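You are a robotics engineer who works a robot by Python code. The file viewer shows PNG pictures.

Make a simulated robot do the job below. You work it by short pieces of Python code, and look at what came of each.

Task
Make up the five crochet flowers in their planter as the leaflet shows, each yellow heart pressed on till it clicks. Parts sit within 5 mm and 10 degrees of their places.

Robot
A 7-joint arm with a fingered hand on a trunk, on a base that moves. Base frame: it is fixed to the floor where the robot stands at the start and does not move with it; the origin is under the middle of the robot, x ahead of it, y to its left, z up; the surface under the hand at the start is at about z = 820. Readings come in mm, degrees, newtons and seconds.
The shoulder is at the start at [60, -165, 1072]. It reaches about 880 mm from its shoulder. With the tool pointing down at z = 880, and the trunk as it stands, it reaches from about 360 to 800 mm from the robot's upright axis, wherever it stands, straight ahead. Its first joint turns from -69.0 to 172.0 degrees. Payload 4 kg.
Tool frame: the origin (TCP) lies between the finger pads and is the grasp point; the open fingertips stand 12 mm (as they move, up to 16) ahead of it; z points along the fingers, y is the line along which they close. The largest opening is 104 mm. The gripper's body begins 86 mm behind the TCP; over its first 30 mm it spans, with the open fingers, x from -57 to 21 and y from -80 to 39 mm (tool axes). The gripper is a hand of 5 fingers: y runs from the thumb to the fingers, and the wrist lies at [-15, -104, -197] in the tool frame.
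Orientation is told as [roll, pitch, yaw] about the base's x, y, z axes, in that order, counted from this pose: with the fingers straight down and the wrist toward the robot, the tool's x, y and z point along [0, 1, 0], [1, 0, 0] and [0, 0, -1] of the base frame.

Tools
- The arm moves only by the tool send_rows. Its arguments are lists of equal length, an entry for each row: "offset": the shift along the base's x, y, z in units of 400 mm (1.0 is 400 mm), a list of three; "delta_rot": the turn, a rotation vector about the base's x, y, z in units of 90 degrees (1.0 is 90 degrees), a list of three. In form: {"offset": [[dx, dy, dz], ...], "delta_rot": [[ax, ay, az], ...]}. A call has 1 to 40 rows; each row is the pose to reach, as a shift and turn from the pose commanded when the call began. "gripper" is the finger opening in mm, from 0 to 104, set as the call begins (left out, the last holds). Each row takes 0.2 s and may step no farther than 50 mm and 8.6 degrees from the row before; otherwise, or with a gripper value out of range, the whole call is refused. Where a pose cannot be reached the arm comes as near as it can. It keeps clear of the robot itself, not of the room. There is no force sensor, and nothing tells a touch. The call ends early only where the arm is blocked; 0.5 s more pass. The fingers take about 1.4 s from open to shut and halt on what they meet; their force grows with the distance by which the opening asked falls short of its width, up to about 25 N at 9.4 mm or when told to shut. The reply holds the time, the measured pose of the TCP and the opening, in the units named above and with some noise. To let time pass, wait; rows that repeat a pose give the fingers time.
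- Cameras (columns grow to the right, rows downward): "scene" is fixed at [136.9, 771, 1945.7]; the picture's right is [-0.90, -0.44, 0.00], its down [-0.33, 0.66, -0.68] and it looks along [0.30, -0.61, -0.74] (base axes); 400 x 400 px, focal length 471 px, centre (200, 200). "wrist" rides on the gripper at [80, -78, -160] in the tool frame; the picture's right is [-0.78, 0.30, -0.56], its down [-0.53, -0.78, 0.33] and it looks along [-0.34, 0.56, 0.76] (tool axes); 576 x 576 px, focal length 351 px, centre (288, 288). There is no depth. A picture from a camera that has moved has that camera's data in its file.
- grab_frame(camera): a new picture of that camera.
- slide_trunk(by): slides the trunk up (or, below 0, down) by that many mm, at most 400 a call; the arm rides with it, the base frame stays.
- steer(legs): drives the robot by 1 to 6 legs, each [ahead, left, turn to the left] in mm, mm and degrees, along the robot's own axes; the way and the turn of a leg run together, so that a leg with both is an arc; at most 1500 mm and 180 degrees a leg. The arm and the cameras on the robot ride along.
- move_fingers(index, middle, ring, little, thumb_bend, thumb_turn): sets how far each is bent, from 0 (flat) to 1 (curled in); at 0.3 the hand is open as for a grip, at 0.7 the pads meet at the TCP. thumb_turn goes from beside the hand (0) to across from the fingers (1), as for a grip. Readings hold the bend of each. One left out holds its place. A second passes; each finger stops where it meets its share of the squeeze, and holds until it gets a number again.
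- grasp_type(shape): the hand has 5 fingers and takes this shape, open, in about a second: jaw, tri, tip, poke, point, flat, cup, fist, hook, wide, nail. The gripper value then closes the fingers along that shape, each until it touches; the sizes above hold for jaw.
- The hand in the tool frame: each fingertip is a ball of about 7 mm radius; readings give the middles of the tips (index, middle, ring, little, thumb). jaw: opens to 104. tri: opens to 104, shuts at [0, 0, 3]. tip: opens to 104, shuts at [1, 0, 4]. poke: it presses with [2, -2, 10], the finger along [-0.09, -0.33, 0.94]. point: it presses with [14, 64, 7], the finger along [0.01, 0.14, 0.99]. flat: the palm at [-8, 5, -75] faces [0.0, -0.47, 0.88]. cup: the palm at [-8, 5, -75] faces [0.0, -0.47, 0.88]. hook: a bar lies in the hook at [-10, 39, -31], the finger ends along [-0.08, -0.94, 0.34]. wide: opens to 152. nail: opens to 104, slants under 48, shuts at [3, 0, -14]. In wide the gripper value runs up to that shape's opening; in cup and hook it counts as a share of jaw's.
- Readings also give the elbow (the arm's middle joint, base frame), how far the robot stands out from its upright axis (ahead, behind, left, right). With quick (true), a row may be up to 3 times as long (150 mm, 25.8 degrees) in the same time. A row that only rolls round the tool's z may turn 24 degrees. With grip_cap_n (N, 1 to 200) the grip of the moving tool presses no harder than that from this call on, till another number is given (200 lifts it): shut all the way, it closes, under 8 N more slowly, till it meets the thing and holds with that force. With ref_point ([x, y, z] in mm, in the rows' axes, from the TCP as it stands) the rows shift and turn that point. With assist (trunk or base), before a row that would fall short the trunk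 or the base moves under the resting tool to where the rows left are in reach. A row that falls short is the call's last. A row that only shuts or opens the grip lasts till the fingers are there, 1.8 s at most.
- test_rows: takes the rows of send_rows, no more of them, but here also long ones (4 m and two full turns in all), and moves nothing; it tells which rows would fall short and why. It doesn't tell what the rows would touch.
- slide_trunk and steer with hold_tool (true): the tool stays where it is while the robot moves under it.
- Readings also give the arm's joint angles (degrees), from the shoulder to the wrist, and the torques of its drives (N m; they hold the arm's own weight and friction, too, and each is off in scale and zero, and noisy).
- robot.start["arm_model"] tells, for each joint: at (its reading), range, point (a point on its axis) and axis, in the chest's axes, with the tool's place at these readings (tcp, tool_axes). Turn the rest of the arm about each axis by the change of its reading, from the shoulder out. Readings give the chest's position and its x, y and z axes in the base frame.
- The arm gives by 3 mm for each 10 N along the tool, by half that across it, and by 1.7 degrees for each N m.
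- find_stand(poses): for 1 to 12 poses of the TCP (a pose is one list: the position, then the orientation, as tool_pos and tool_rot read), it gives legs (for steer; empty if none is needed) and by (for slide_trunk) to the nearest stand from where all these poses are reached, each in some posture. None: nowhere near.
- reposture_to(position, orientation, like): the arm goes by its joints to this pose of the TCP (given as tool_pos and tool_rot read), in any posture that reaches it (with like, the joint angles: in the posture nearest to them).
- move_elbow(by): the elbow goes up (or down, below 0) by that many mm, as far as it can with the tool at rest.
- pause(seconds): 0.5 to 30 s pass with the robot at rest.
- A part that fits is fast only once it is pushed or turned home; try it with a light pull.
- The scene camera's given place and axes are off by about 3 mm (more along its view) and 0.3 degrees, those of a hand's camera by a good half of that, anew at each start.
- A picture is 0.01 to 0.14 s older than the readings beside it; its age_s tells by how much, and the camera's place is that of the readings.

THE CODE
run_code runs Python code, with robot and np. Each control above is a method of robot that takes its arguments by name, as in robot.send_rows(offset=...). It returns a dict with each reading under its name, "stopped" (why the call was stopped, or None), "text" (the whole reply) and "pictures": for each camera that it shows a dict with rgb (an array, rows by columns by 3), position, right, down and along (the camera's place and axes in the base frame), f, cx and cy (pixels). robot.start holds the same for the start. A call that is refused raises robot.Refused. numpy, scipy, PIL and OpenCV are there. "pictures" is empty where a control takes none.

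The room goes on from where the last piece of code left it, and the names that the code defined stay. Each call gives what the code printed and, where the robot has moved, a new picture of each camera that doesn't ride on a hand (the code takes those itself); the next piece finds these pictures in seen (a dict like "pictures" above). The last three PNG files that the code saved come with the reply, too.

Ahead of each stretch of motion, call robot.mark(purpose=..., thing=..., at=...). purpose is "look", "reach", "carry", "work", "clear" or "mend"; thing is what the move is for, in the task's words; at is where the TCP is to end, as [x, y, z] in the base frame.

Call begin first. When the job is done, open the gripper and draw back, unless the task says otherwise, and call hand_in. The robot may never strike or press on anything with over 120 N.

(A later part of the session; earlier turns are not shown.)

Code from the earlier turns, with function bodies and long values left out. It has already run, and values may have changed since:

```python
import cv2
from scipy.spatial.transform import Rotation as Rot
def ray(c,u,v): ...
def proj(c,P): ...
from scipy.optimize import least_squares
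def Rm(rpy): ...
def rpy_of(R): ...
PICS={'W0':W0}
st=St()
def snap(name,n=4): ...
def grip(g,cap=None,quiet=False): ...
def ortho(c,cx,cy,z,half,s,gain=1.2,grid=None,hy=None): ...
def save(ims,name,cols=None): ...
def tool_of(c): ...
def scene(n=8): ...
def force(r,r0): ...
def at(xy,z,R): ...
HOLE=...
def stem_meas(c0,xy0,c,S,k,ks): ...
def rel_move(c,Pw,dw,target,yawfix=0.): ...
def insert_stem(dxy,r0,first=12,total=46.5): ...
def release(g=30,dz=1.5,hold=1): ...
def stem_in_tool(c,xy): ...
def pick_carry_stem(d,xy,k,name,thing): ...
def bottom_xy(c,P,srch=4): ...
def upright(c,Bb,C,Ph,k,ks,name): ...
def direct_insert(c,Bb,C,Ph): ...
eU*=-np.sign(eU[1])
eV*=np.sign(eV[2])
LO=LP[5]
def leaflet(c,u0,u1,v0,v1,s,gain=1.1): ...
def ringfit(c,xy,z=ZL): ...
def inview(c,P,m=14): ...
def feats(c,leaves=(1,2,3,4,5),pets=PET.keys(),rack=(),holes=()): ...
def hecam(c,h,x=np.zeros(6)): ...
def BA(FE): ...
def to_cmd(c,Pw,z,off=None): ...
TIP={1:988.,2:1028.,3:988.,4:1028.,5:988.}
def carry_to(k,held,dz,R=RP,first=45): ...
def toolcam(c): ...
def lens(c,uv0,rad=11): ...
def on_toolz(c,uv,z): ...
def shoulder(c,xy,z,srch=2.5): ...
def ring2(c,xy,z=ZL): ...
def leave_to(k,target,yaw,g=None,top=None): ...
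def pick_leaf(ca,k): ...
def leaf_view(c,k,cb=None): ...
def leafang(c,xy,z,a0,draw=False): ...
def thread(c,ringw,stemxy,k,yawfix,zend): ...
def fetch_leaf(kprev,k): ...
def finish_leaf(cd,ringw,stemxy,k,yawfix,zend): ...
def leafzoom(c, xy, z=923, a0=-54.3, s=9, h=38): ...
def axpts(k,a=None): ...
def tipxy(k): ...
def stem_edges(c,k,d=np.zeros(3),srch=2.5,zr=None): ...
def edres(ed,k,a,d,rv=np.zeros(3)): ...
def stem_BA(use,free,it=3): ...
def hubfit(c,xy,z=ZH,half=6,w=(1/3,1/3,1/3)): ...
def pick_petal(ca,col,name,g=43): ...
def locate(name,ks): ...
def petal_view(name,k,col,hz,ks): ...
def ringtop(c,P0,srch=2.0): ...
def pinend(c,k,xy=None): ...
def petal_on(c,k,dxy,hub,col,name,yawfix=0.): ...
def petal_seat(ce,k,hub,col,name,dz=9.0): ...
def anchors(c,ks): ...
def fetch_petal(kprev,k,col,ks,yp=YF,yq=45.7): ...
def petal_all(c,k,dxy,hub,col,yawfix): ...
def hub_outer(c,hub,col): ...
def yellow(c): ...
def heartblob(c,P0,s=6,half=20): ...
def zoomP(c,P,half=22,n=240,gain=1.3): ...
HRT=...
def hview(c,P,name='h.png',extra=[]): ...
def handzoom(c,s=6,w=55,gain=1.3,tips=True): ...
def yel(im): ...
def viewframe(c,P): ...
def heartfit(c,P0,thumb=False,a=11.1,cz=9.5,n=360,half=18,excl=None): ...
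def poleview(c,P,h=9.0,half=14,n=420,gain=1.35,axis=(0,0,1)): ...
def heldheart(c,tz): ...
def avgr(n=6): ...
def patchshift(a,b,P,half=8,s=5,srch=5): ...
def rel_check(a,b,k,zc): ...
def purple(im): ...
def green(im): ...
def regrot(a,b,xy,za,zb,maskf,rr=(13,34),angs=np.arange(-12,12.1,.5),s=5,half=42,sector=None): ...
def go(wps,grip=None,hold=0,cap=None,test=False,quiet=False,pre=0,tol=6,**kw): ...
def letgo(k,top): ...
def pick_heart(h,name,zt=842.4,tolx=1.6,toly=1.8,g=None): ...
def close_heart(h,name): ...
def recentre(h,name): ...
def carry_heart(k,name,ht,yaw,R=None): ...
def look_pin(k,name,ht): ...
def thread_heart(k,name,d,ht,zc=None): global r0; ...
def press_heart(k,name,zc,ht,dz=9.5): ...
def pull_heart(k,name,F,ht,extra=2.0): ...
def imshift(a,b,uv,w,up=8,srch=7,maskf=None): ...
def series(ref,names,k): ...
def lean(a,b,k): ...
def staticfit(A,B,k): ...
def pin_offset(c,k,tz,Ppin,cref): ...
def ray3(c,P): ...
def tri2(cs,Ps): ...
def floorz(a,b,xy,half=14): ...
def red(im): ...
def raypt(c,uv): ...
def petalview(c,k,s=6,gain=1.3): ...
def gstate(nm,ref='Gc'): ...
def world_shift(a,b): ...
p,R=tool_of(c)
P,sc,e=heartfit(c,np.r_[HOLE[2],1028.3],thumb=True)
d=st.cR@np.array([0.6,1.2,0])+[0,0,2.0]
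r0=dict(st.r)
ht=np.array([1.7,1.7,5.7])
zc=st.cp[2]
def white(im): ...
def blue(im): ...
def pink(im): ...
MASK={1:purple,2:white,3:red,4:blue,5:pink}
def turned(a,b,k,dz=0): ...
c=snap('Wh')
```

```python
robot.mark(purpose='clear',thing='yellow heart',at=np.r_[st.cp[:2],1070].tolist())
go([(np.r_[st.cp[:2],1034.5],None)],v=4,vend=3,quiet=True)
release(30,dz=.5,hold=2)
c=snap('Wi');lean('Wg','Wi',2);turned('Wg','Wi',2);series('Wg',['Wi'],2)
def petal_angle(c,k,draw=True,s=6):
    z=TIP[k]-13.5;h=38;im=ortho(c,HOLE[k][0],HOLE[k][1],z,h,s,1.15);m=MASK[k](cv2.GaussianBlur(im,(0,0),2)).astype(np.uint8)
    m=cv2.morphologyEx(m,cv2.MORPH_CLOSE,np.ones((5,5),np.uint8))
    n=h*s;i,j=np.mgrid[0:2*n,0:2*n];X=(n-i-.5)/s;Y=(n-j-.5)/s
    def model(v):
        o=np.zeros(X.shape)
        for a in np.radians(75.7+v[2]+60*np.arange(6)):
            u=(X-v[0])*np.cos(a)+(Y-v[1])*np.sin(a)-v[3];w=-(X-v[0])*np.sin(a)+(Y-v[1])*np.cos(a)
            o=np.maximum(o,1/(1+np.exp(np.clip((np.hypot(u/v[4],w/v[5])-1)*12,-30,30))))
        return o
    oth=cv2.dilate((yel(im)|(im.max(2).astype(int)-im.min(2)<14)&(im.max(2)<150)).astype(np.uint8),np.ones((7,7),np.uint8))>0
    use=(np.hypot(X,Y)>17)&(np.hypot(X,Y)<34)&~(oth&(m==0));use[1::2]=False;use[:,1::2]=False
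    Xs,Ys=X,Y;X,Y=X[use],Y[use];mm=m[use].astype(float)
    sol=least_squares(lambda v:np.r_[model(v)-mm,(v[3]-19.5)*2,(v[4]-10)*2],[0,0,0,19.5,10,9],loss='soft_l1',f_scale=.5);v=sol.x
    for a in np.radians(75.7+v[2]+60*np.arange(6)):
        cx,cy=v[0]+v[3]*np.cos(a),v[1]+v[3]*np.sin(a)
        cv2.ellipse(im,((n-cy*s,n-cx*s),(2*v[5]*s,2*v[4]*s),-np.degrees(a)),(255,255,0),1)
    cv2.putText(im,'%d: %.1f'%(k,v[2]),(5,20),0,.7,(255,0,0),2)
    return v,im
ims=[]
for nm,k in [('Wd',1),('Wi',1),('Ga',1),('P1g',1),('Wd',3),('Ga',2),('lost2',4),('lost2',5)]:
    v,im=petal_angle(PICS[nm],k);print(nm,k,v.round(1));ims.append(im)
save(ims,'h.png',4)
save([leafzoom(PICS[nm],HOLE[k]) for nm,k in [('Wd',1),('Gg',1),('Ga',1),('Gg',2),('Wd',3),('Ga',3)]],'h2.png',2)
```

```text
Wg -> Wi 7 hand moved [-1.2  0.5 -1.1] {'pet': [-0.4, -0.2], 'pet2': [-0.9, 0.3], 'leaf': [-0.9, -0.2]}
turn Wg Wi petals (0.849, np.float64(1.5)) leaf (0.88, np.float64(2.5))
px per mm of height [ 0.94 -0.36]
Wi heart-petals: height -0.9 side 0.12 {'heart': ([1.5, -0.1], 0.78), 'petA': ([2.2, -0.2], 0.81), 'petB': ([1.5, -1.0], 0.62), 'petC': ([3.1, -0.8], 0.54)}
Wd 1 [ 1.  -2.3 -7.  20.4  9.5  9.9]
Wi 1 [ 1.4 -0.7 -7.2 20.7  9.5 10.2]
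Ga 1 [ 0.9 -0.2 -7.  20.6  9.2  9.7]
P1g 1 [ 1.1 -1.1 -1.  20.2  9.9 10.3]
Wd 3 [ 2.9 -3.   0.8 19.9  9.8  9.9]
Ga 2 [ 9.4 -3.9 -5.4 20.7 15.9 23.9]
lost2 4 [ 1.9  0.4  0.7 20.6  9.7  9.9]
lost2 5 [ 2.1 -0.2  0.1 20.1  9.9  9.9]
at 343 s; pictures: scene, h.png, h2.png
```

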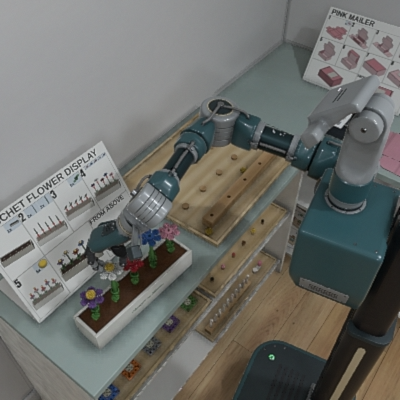

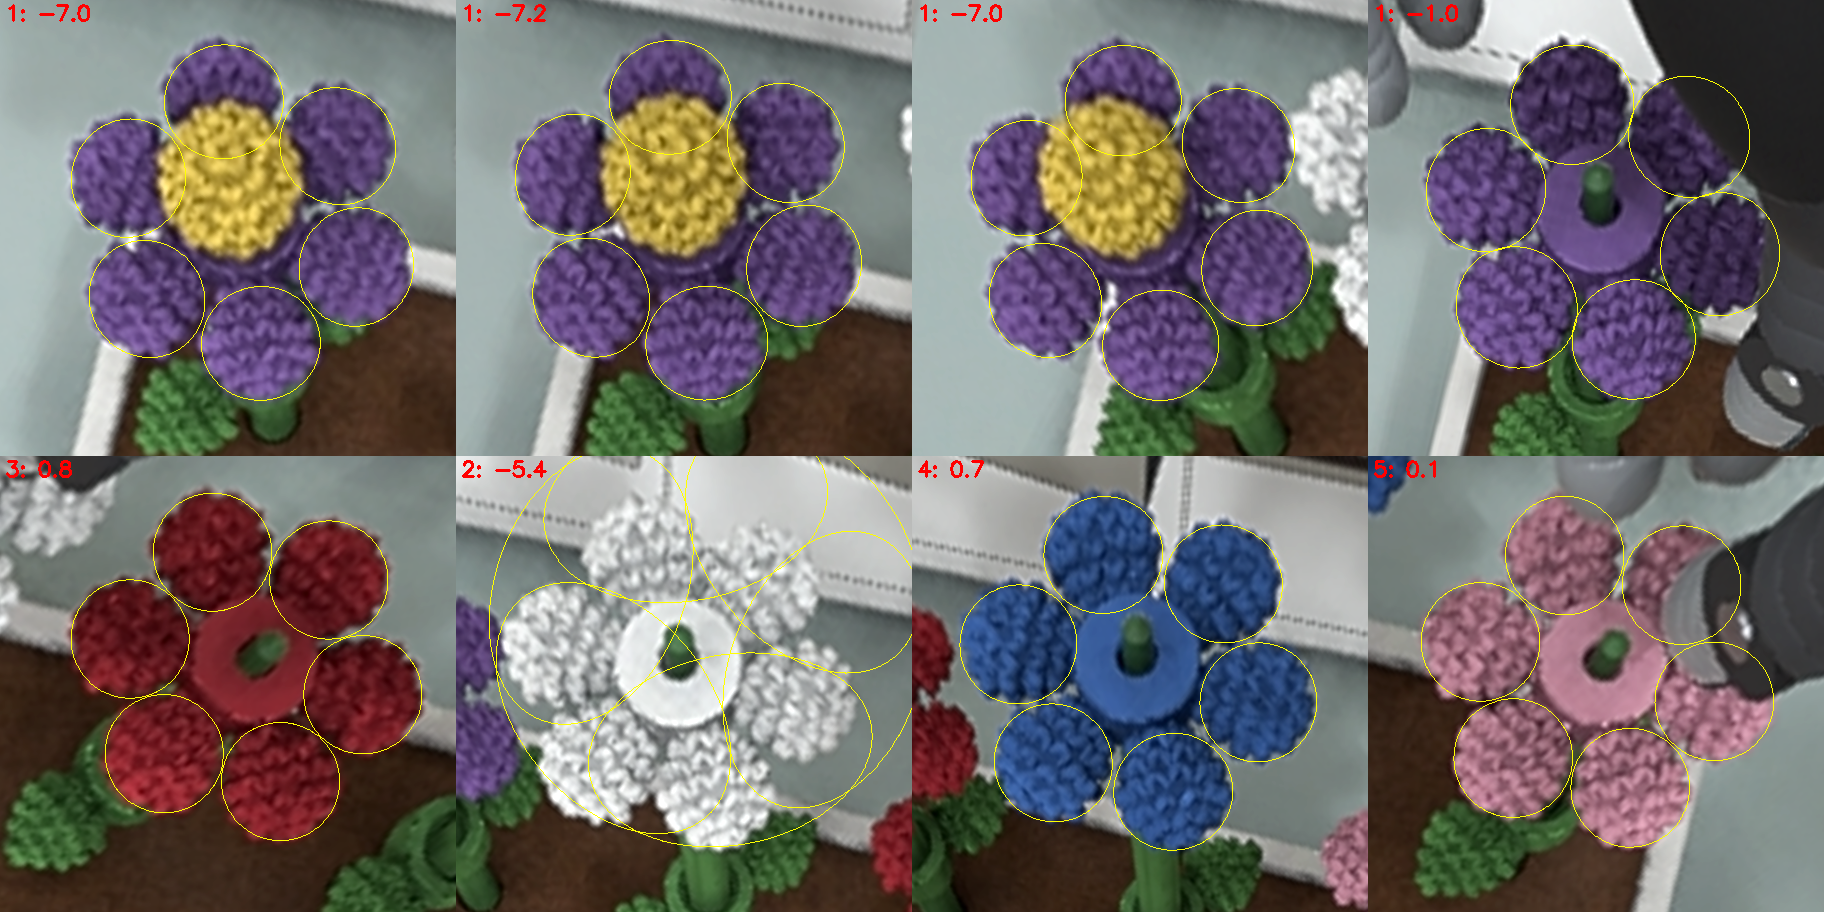

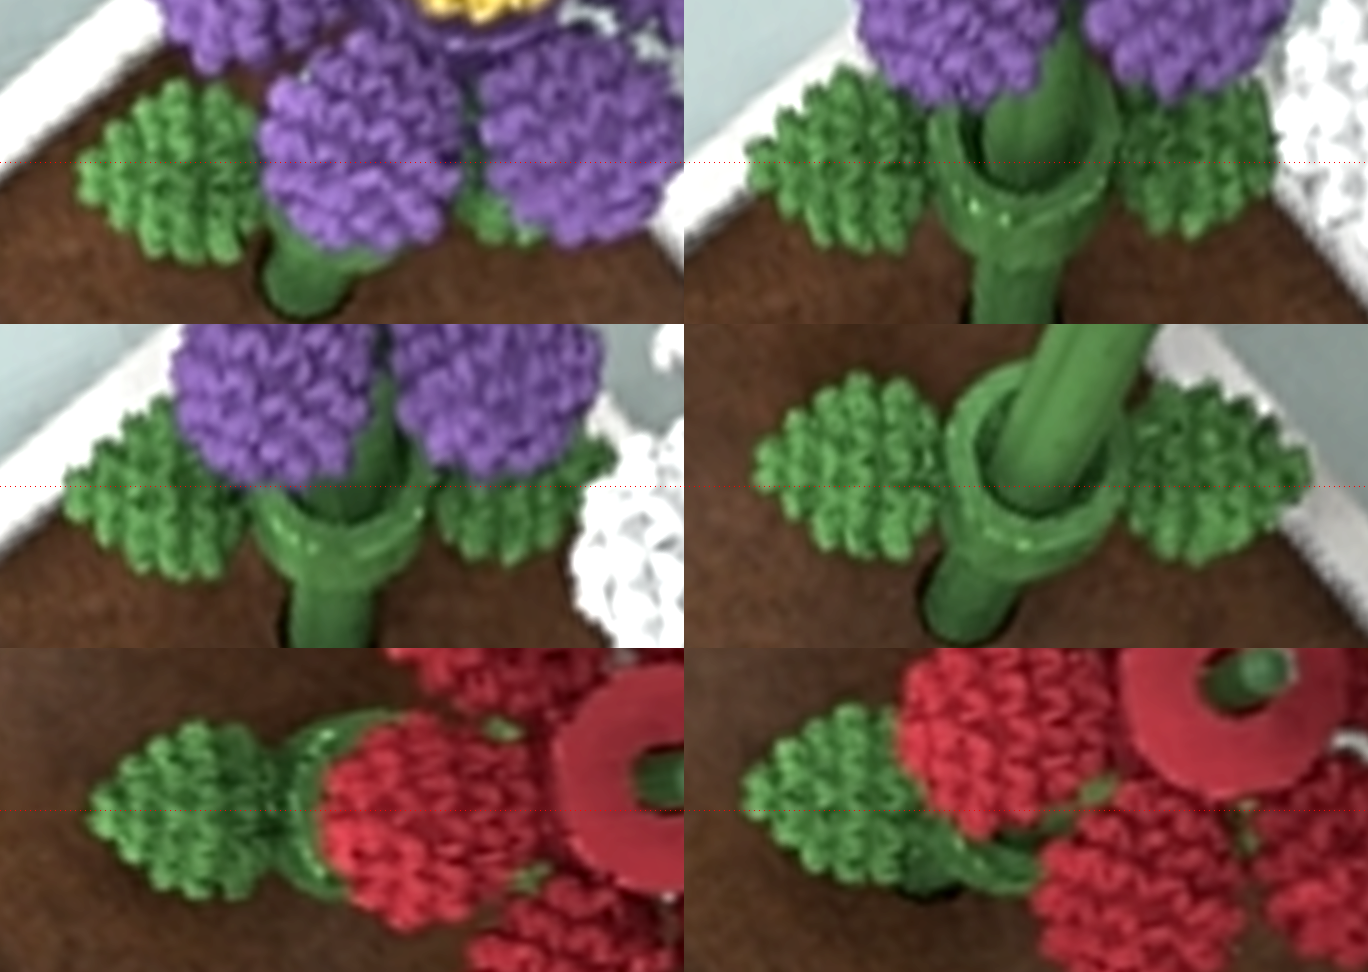

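```python
c=PICS['H2a'];nn=np.cross(eU,eV)
def onleaf(c,uv):
    d=ray(c,*uv);P=c['position']+d*((LO-c['position'])@nn)/(d@nn);return np.array([(P-LO)@eU,(P-LO)@eV])
a=onleaf(c,(398,98));b=onleaf(c,(405,168));print(a,b)
u0,u1=min(a[0],b[0])-22,max(a[0],b[0])+22;v0=(a[1]+b[1])/2
cand=[]
Pm=LO+eU*(u0+u1)/2+eV*v0
for nm,cc in PICS.items():
    if all(inview(cc,LO+eU*u+eV*v0,12) for u in (u0,u1)):
        D=np.linalg.norm(Pm-cc['position']);cs=abs((Pm-cc['position'])@nn)/D;z=(Pm-cc['position'])@cc['along']
        im=leaflet(cc,u0,u1,v0-22,v0+22,2)
        if yel(im).sum()>150 and pink(im).sum()>200 and purple(im).sum()>200 and blue(im).sum()>200: cand.append((z/np.sqrt(cs),nm))
cand.sort();print(cand[:8])
save([leaflet(PICS[nm],u0,u1,v0-22,v0+22,11) for _,nm in cand[:3]],'h.png',1)
```

```text
[292.93  66.  ] [393.77  66.07]
[(np.float64(384.84501943121643), 'L4m'), (np.float64(384.9619014036752), 'L4k'), (np.float64(401.15802795515395), 't46'), (np.float64(408.7982270984314), 'A2'), (np.float64(410.86311697929233), 'A3'), (np.float64(412.58989199978447), 'H2b'), (np.float64(412.77400913788114), 'L1b'), (np.float64(412.79609743394053), 'H2c')]
at 343 s; pictures: h.png
```

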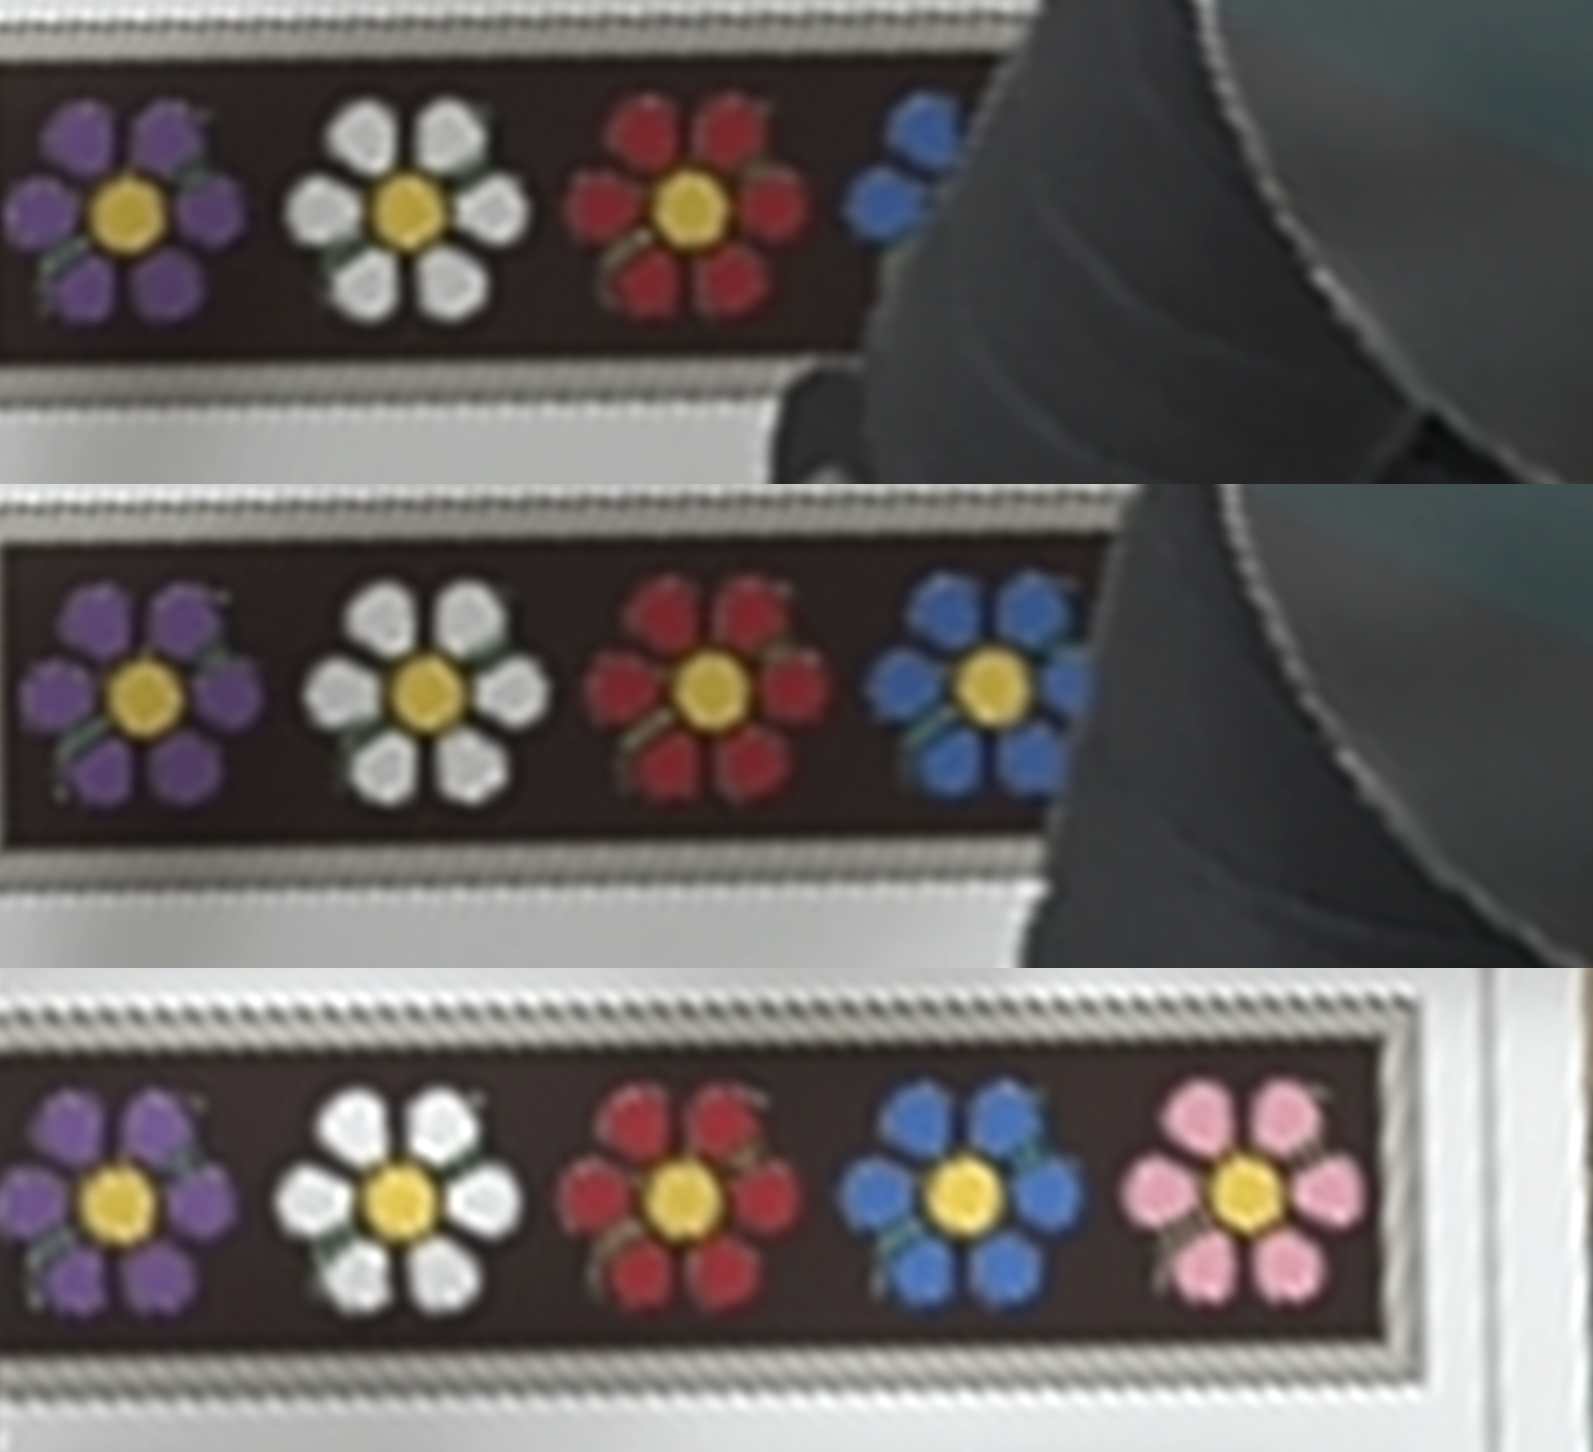

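```python
c=PICS['H1a'];p,R=tool_of(c);s=6;x0,y0=270,215
im=np.clip(cv2.resize(c['rgb'][y0:y0+150,x0:x0+170],None,fx=s,fy=s,interpolation=cv2.INTER_CUBIC)*1.9,0,255).astype(np.uint8)
for t,r in [((-27,7,-27),9),((-26,-13,-43),8),((-25,-7.6,-55.6),7),((-41,5,-38),8),((-27,26,-64),9)]:
    P=p+R@np.array(t,float);uv=proj(c,P);cv2.circle(im,(int((uv[0]-x0)*s),int((uv[1]-y0)*s)),int(r*c['f']/np.linalg.norm(P-c['position'])*s),(255,0,0),1)
save(im,'h.png')
def Rt(yaw,roll=0,pitch=0):
    """roll>0 raises the little finger's side; pitch>0 raises the fingers' side"""
    return Rm([0,0,yaw])@Rot.from_euler('y',-roll,degrees=True).as_matrix()@Rot.from_euler('x',-pitch,degrees=True).as_matrix()
print(Rt(0,5)@[-27,7,-27],Rt(0,0)@[-27,7,-27],Rt(0,0,10)@[0,15,3],rpy_of(Rt(0,5)))
S=scene();p,R=st.cp,st.cR;uv=proj(S,p);x0,y0=int(uv[0])-35,int(uv[1])-50;s=12
im=np.clip(cv2.resize(S['rgb'][y0:y0+70,x0:x0+70],None,fx=s,fy=s,interpolation=cv2.INTER_CUBIC)*1.6,0,255).astype(np.uint8)
for t,r in [((-27,7,-27),9),((9,22,3.5),7),((-9,22,3.5),7),((0,-22,3),7),((-41,5,-38),8)]:
    P=p+R@np.array(t,float);uv=proj(S,P);cv2.circle(im,(int((uv[0]-x0)*s),int((uv[1]-y0)*s)),int(r*S['f']/np.linalg.norm(P-S['position'])*s),(255,0,0),1)
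save(im,'sc.png')
```

```text
[  7.   -24.54  29.25] [  7. -27.  27.] [15.29  0.   -0.35] [-5.  0.  0.]
at 343 s; pictures: h.png, sc.png
```

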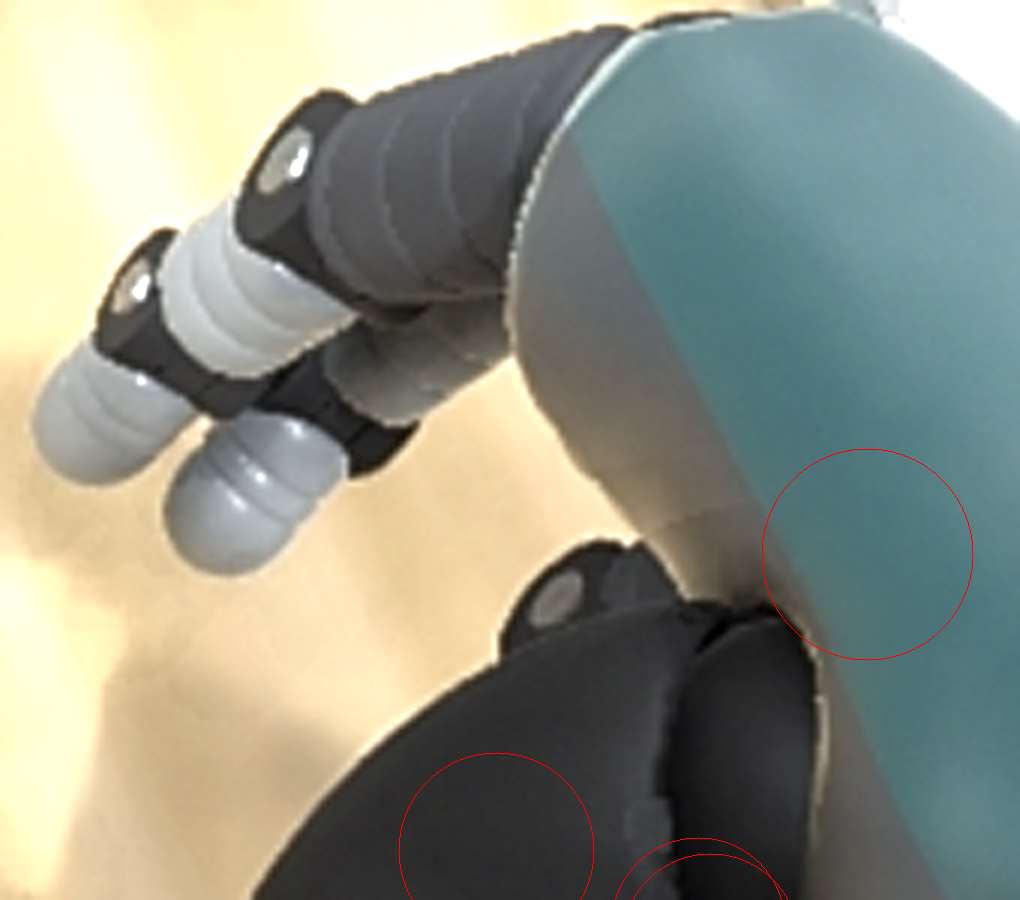

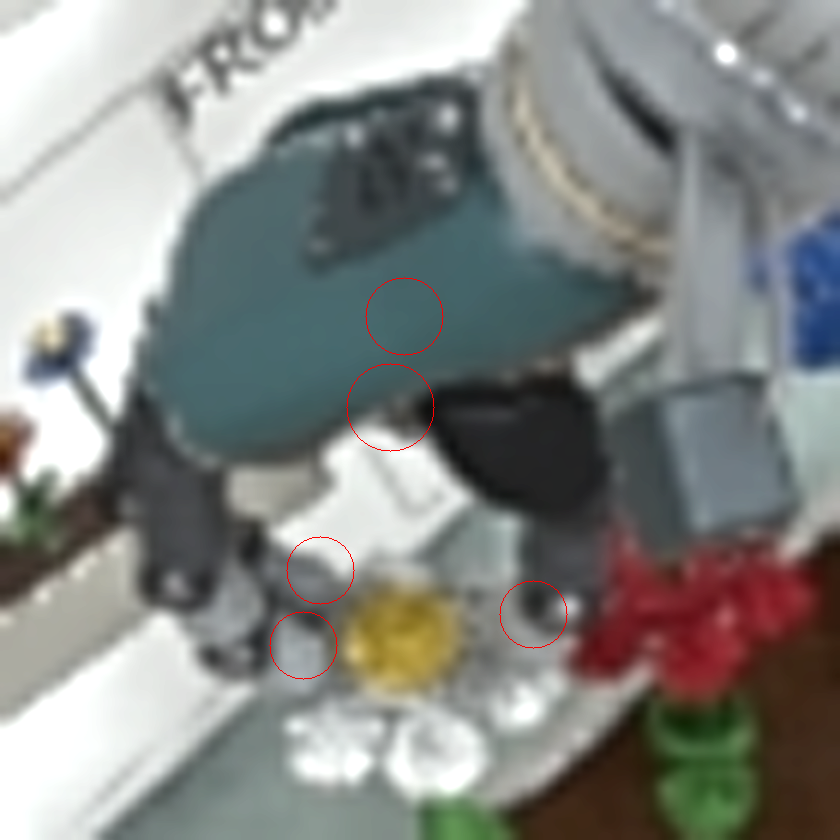

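```python
c=PICS['H1a'];p,R=tool_of(c)
def on_toolx(c,uv,x):
    p,R=tool_of(c);o=R.T@(c['position']-p);d=R.T@ray(c,*uv);return o+d*(x-o[0])/d[0]
for n,px,x in [('ring PIP cap',(558,598),-19),('index PIP cap',(283,162),20),('index DIP cap',(133,285),17.5)]:
    print(n,[on_toolx(c,(270+px[0]/6,215+px[1]/6),x+dx).round(1) for dx in(-2,0,2)])
R3=Rt(-5,5);tg=np.r_[HRT[3][:2],837.6]-R3@[1.7,1.5,5.4]+[1,0,36]
w=[(np.r_[st.cp[:2],1070],None),(np.r_[HOLE[5]+[-8,0],1066],Rt(10,2)),(tg+[0,12,62],R3),(tg,R3)]
go(w+[(tg-[0,0,36],None)],v=44,blend=20,vend=10,test=True)
```

```text
ring PIP cap [array([-21. ,  27.7, -35.2]), array([-19. ,  25.6, -37.7]), array([-17. ,  23.5, -40.2])]
index PIP cap [array([ 18. ,  52.7, -32.5]), array([ 20. ,  48.6, -36.6]), array([ 22. ,  44.4, -40.6])]
index DIP cap [array([15.5, 54.3, -4.2]), array([17.5, 50.3, -9. ]), array([ 19.5,  46.2, -13.8])]
15 every row is in reach
fingertips at the last pose, as now bent (base frame): [[531.0, -41.0, 837.0], [529.0, -58.0, 839.0], [500.0, -67.0, 900.0], [498.0, -78.0, 907.0], [486.0, -46.0, 839.0]]
at 343 s; pictures: scene
```

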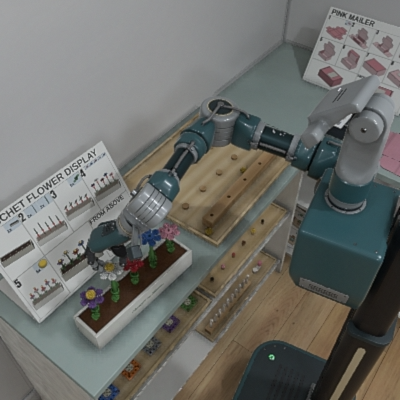

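```python
OFF=np.array([1.8,1.5,0.])
R3=Rm([0,0,-6]);tg=at(HRT[3][:2],880,R3)+[1,-.5,0]
robot.mark(purpose='reach',thing='yellow heart',at=at(HRT[3][:2],843,R3).tolist())
w=[(np.r_[st.cp[:2],1070],None),(np.r_[HOLE[5]+[-8,0],1066],10),(tg+[0,10,62],R3),(tg,R3)]
go(w,v=44,blend=20,vend=10)
c=snap('H3a');P,k,e=heartfit(c,HRT[3],thumb=True);print(P,k,e,tool_of(c)[0],st.cp)
def plan_view(c,P,z,R,half=42,s=6):
    im=ortho(c,P[0],P[1],z,half,s,1.3,grid=10);t0=np.r_[P[:2],0]
    for t in np.array(c['rd']['fingertips'])[[0,1,4]]:
        q=R@np.r_[t[:2],0];cv2.circle(im,(int((half-q[1])*s),int((half-q[0])*s)),7*s,(255,0,0),1)
    for t in [(-9,35),(9,35)]:
        q=R@np.r_[t,0];cv2.circle(im,(int((half-q[1])*s),int((half-q[0])*s)),int(8.5*s),(0,0,255),1)
    return im
save([c['rgb'],plan_view(c,P,837.5,R3),plan_view(c,P,860,R3)],'h.png')
```

```text
t 346.6 pos [508.5, -47.3, 880.6] rot [0.0, 0.2, -6.0] w 30.5 stopped None 
  q [78.8, 53.8, -105.3, 140.5, 29.9, -85.5, 100.3] elbow [377.5, -362.4, 1139.2] chest [111.4, 61.0, 1187.6] 
  tips [[8.9, 22.5, 4.3], [-6.9, 22.2, 4.1], [-24.9, -7.5, -55.1], [-36.1, -8.6, -62.8], [-0.2, -22.1, 2.8]] 
  tq [11.45, 1.36, 5.44, 2.83, -0.68, -0.04, -0.04]
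[510.19 -47.28 837.6 ] 0.9917189763258486 0.21600566643356156 [506.92 -47.87 878.72] [509.42 -49.13 880.  ]
at 347 s; pictures: scene, h.png
```

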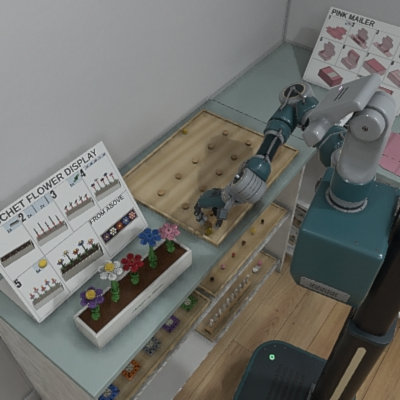

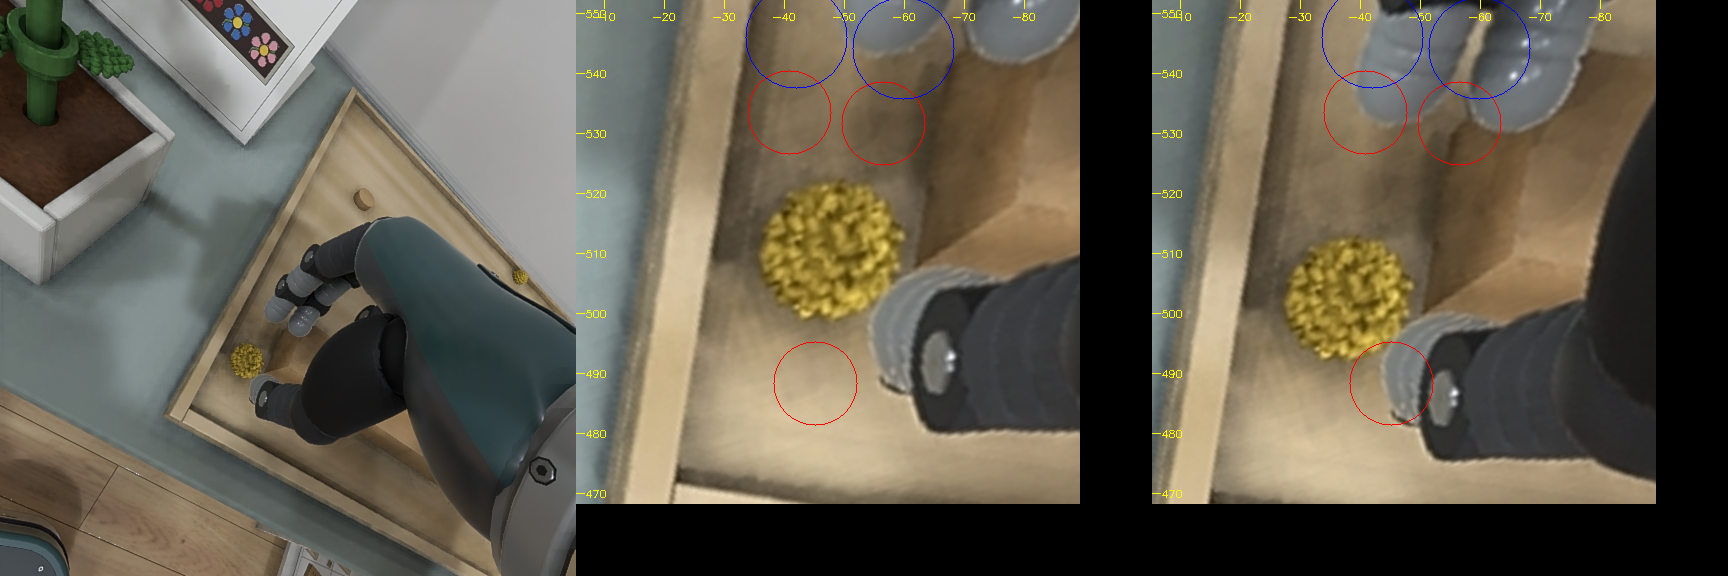

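```python
def down_on(h,name,P,R,bias,zt=843.0,g=None):
    t=np.r_[P[:2],837.6]-R@np.r_[OFF[:2],zt-837.6]+bias
    go([(t+[0,0,24],R),(t,R)],v=11,vend=6,blend=6,quiet=True,grip=g)
    c=snap(name+'b');P,k,e=heartfit(c,HRT[h],thumb=True);p,Rc=tool_of(c);ht=Rc.T@(P-p);print('before closing',P,p,st.pos,st.cp,ht,k,'force',force(st.r,PICS[name+'a']['rd']))
    if np.abs(ht-OFF)[:2].max()>1.7 or abs(ht[2]-(zt-837.6))>1.6:
        print('off');save(handzoom(c,w=60),'h.png');return None
    return close_heart(h,name)
ht=down_on(3,'H3',P,R3,np.array([1.8,-.4,1.0]))
```

```text
before closing [510.   -47.89 837.6 ] [509.22 -49.02 842.96] [510.4 -48.1 843.8] [510.31 -49.31 844.  ] [1.19 0.68 5.36] 1.0241761609316304 force [ 0.29  0.45 -0.77]
closed [508.05 -49.4  837.6 ] [508.89 -49.01 843.05] [-0.48 -0.78  5.45] 1.1141819221630462 w 15.6
at 349 s; pictures: scene, h.png
```

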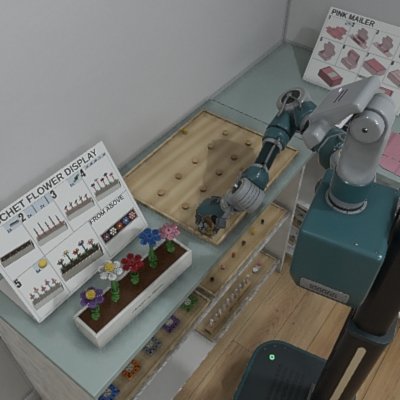

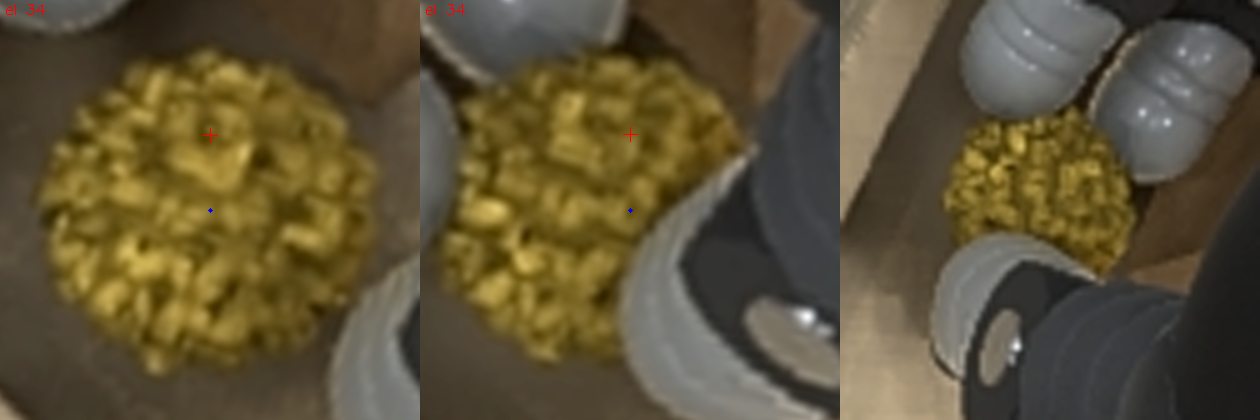

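```python
BACK=np.array([.969,-.247,0])
def carry_short(k,name,ht,R,first=48,ztop=1068,via=None):
    Pt=np.r_[HOLE[k],TIP[k]+26.5]-R@ht+[1,-.5,1.5]
    robot.mark(purpose='carry',thing='yellow heart',at=(np.r_[HOLE[k],TIP[k]+.5]-R@ht).tolist())
    y0=rpy_of(st.cR)[2];yaw=rpy_of(R)[2]
    w=[(st.cp+[0,0,first],None)]+(via or [])
    w+=[(np.r_[(Pt+BACK*13)[:2]-[3,12],ztop],R),(Pt+BACK*13+[0,0,10],R),(Pt,R)]
    go(w,v=40,blend=12,vend=7)
    return look_pin(k,name,ht)
ht=np.array([1.8,1.3,5.2])
P,Pp=carry_short(3,'H3',ht,Rm([0,0,20]),via=[(np.array([528,10,1040.]),5),(np.r_[HOLE[5]+[6,10],1068],14)])
```

```text
t 353.1 pos [589.3, 229.9, 1019.5] rot [-0.2, -0.2, 19.8] w 14.9 stopped None 
  q [96.6, 9.9, -91.1, 105.9, 59.7, -80.5, 79.6] elbow [507.2, -138.0, 1223.6] chest [111.7, 64.1, 1184.9] 
  tips [[8.0, 10.8, 2.7], [-8.9, 14.6, 4.4], [-24.9, -4.9, -66.4], [-37.5, -5.1, -70.8], [0.3, -14.8, 2.2]] 
  tq [16.6, 1.01, 7.46, -0.65, -0.64, 0.12, -0.02]
heart [ 588.88  230.13 1012.46] [1.31 0.06 5.2 ] 0.9503846582377433 pin [590.35 230.5  985.7 ] 0.0582473858366086 pin-heart [1.47 0.37] tool [ 589.26  228.89 1017.66] [ 589.3  229.9 1019.5] [ 591.09  228.36 1021.2 ]
  ring 2 [-0.03 -0.52] 0.07  pin 2 [ 1.72 -1.87] 0.15 38
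  ring 3 [-2.75  1.29] 0.16  pin 3 [ 0.09 -0.36] 0.06 30
  ring 4 [-0.47 -0.02] 0.11  pin 4 [-0.62 -0.16] 0.25 43
at 353 s; pictures: scene, h.png
```

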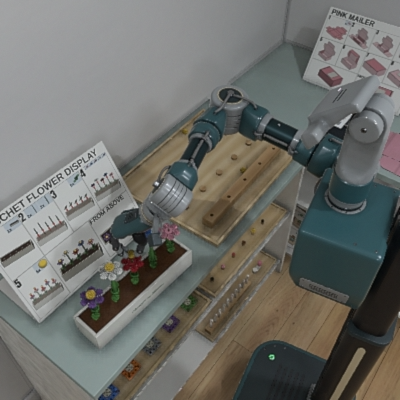

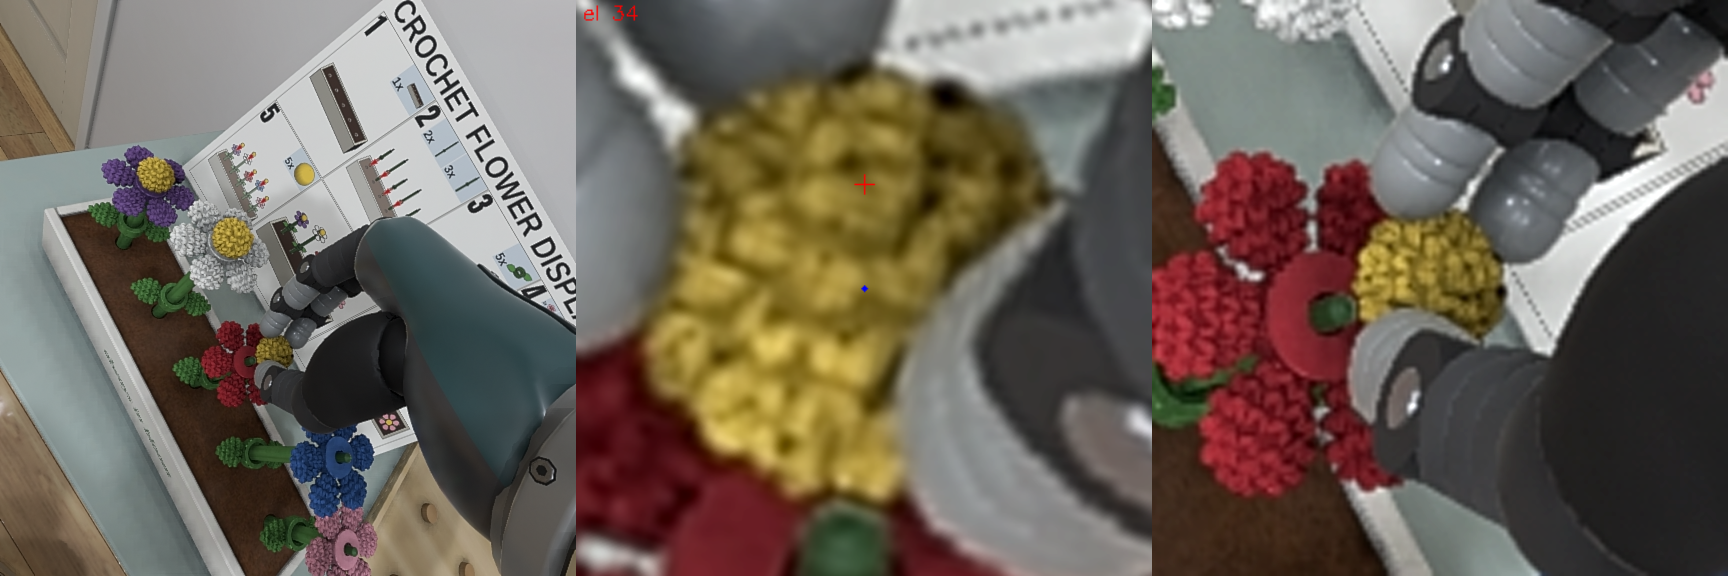

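```python
def check_pull(k,name,zc,ref):
    go([(np.r_[st.cp[:2],zc+3.2],None)],v=5,vend=3,quiet=True)
    c=snap(name+'h');print('pull force',force(st.r,r0),tool_of(c)[0],st.r['width']);series(name+'f',[name+'e',name+'h'],k);lean(name+'e',name+'h',k);turned(name+'e',name+'h',k,2.5)
    save([handzoom(PICS[name+x],w=50,s=6,tips=False) for x in 'efh'],'h.png')
ok,zc=thread_heart(3,'H3',[1.2,0.4],ht,zc=995.0)
if ok:
    F=press_heart(3,'H3',zc,ht,dz=9.5)
    check_pull(3,'H3',zc,'H3e')
```

```text
on pin: force [-0.66 -0.52  1.16] shift in hand [-0.67 -0.6  -0.  ] heart [591.25 230.2  993.77] tool [591.95 229.8  998.97] [592.29 228.76 999.  ] w 13.0
  ring 2 [1.03 0.8 ] 0.05  pin 2 [ 1.42 -1.46] 0.28 41
  ring 4 [0.53 0.87] 0.12  pin 4 [0.86 0.63] 0.14 46
pressed: force [-0.1  -0.88 16.58] in hand [-0.84  0.04  5.18] heart [591.58 229.09 985.84] tool [591.23 229.84 991.02] [592.29 228.76 985.5 ] w 13.9
  ring 2 [-1.2  -0.25] 0.04  pin 2 [ 1.28 -1.2 ] 0.17 43
  ring 4 [-1.26  0.57] 0.06  pin 4 [-1.36  0.66] 0.24 48
pull force [ 0.07  0.03 -0.55] [590.26 229.11 997.12] 12.1
px per mm of height [ 0.95 -0.34]
H3e heart-petals: height 2.2 side -0.70 {'heart': ([-2.8, 0.0], 0.74), 'petA': ([-6.2, 0.8], 0.82), 'petB': ([-0.1, 5.2], 0.56), 'petC': ([-6.8, -0.1], 0.71)}
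H3h heart-petals: height -0.7 side 0.10 {'heart': ([-2.1, 0.0], 0.67), 'petA': ([-1.8, -0.2], 0.88), 'petB': ([-0.5, -0.4], 0.8), 'petC': ([-2.2, -0.6], 0.7)}
H3e -> H3h 11 hand moved [-0.4  0.3 -1.9] {'pet': [1.0, -0.7], 'pet2': [1.1, -0.6], 'leaf': [1.0, -0.4]}
turn H3e H3h petals (0.775, np.float64(0.5)) leaf (0.88, np.float64(0.0))
at 357 s; pictures: scene, h.png
```

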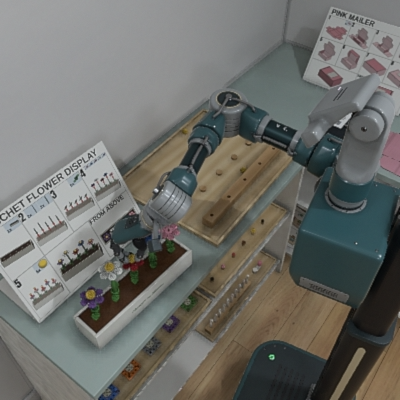

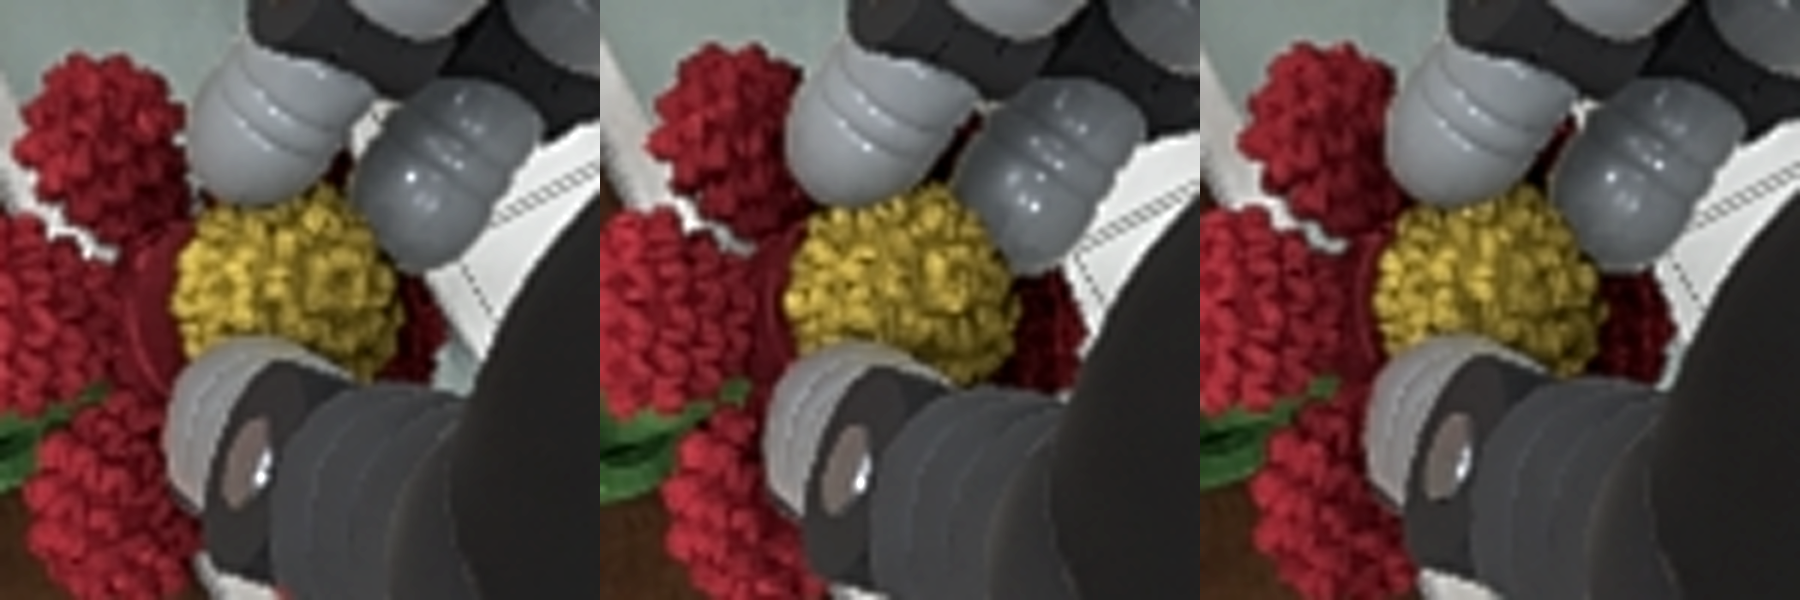

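```python
def finish(k,name,z,top=1070):
    robot.mark(purpose='clear',thing='yellow heart',at=np.r_[st.cp[:2],top].tolist())
    go([(np.r_[st.cp[:2],z],None)],v=4,vend=3,quiet=True)
    release(31,dz=.5,hold=2)
    c=snap(name+'i');lean(name+'e',name+'i',k);turned(name+'e',name+'i',k);series(name+'f',[name+'i'],k)
    try: v,im=petal_angle(c,k);print('petal angle',v.round(1))
    except Exception as e: print(e)
finish(3,'H3',993.8)
R4=Rm([0,0,74]);tg=at(HRT[4][:2],880,R4)+[1,-.5,0]
robot.mark(purpose='reach',thing='yellow heart',at=at(HRT[4][:2],843,R4).tolist())
w=[(np.r_[st.cp[:2],1066],None),(np.r_[HOLE[5]+[0,0],1062],32),(tg+[0,16,55],R4),(tg,R4)]
go(w,v=46,blend=20,vend=10)
c=snap('H4a');P,k,e=heartfit(c,HRT[4],thumb=True);print(P,k,e,tool_of(c)[0],st.cp)
save([c['rgb'],plan_view(c,P,837.5,R4),plan_view(c,P,860,R4),handzoom(PICS['H3i'],w=72,s=4,tips=False)],'h.png',2)
```

```text
H3e -> H3i 9 hand moved [-0.8 -0.1 -6.2] {'pet': [-1.3, 1.1], 'pet2': [-1.4, 1.3], 'leaf': [-0.6, 0.8]}
turn H3e H3i petals (0.501, np.float64(0.0)) leaf (0.869, np.float64(0.5))
px per mm of height [ 0.95 -0.34]
H3i heart-petals: height -0.4 side 0.02 {'heart': ([-3.8, -2.5], 0.76), 'petA': ([-3.2, -2.6], 0.84), 'petB': ([-3.2, -2.5], 0.44), 'petC': ([-3.8, -2.9], 0.39)}
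petal angle [ 2.3 -0.3  0.8 20.9  9.5  9.8]
t 364.6 pos [518.6, -344.5, 880.5] rot [0.0, -0.2, 73.9] w 31.2 stopped None 
  q [69.7, 88.2, -87.5, 90.8, 128.2, -64.5, -86.1] elbow [199.4, -439.3, 1176.9] chest [109.6, 60.2, 1189.2] 
  tips [[8.9, 21.6, 4.1], [-8.5, 22.3, 3.3], [-25.0, -6.5, -54.2], [-36.9, -8.1, -60.7], [-0.2, -23.9, 2.6]] 
  tq [7.97, 5.69, 7.14, 0.57, 0.57, -0.07, 0.06]
[ 520.23 -340.53  837.6 ] 0.9403918240152106 0.7583164710633086 [ 519.77 -342.82  880.7 ] [ 522.62 -343.74  880.  ]
at 365 s; pictures: scene, h.png
```

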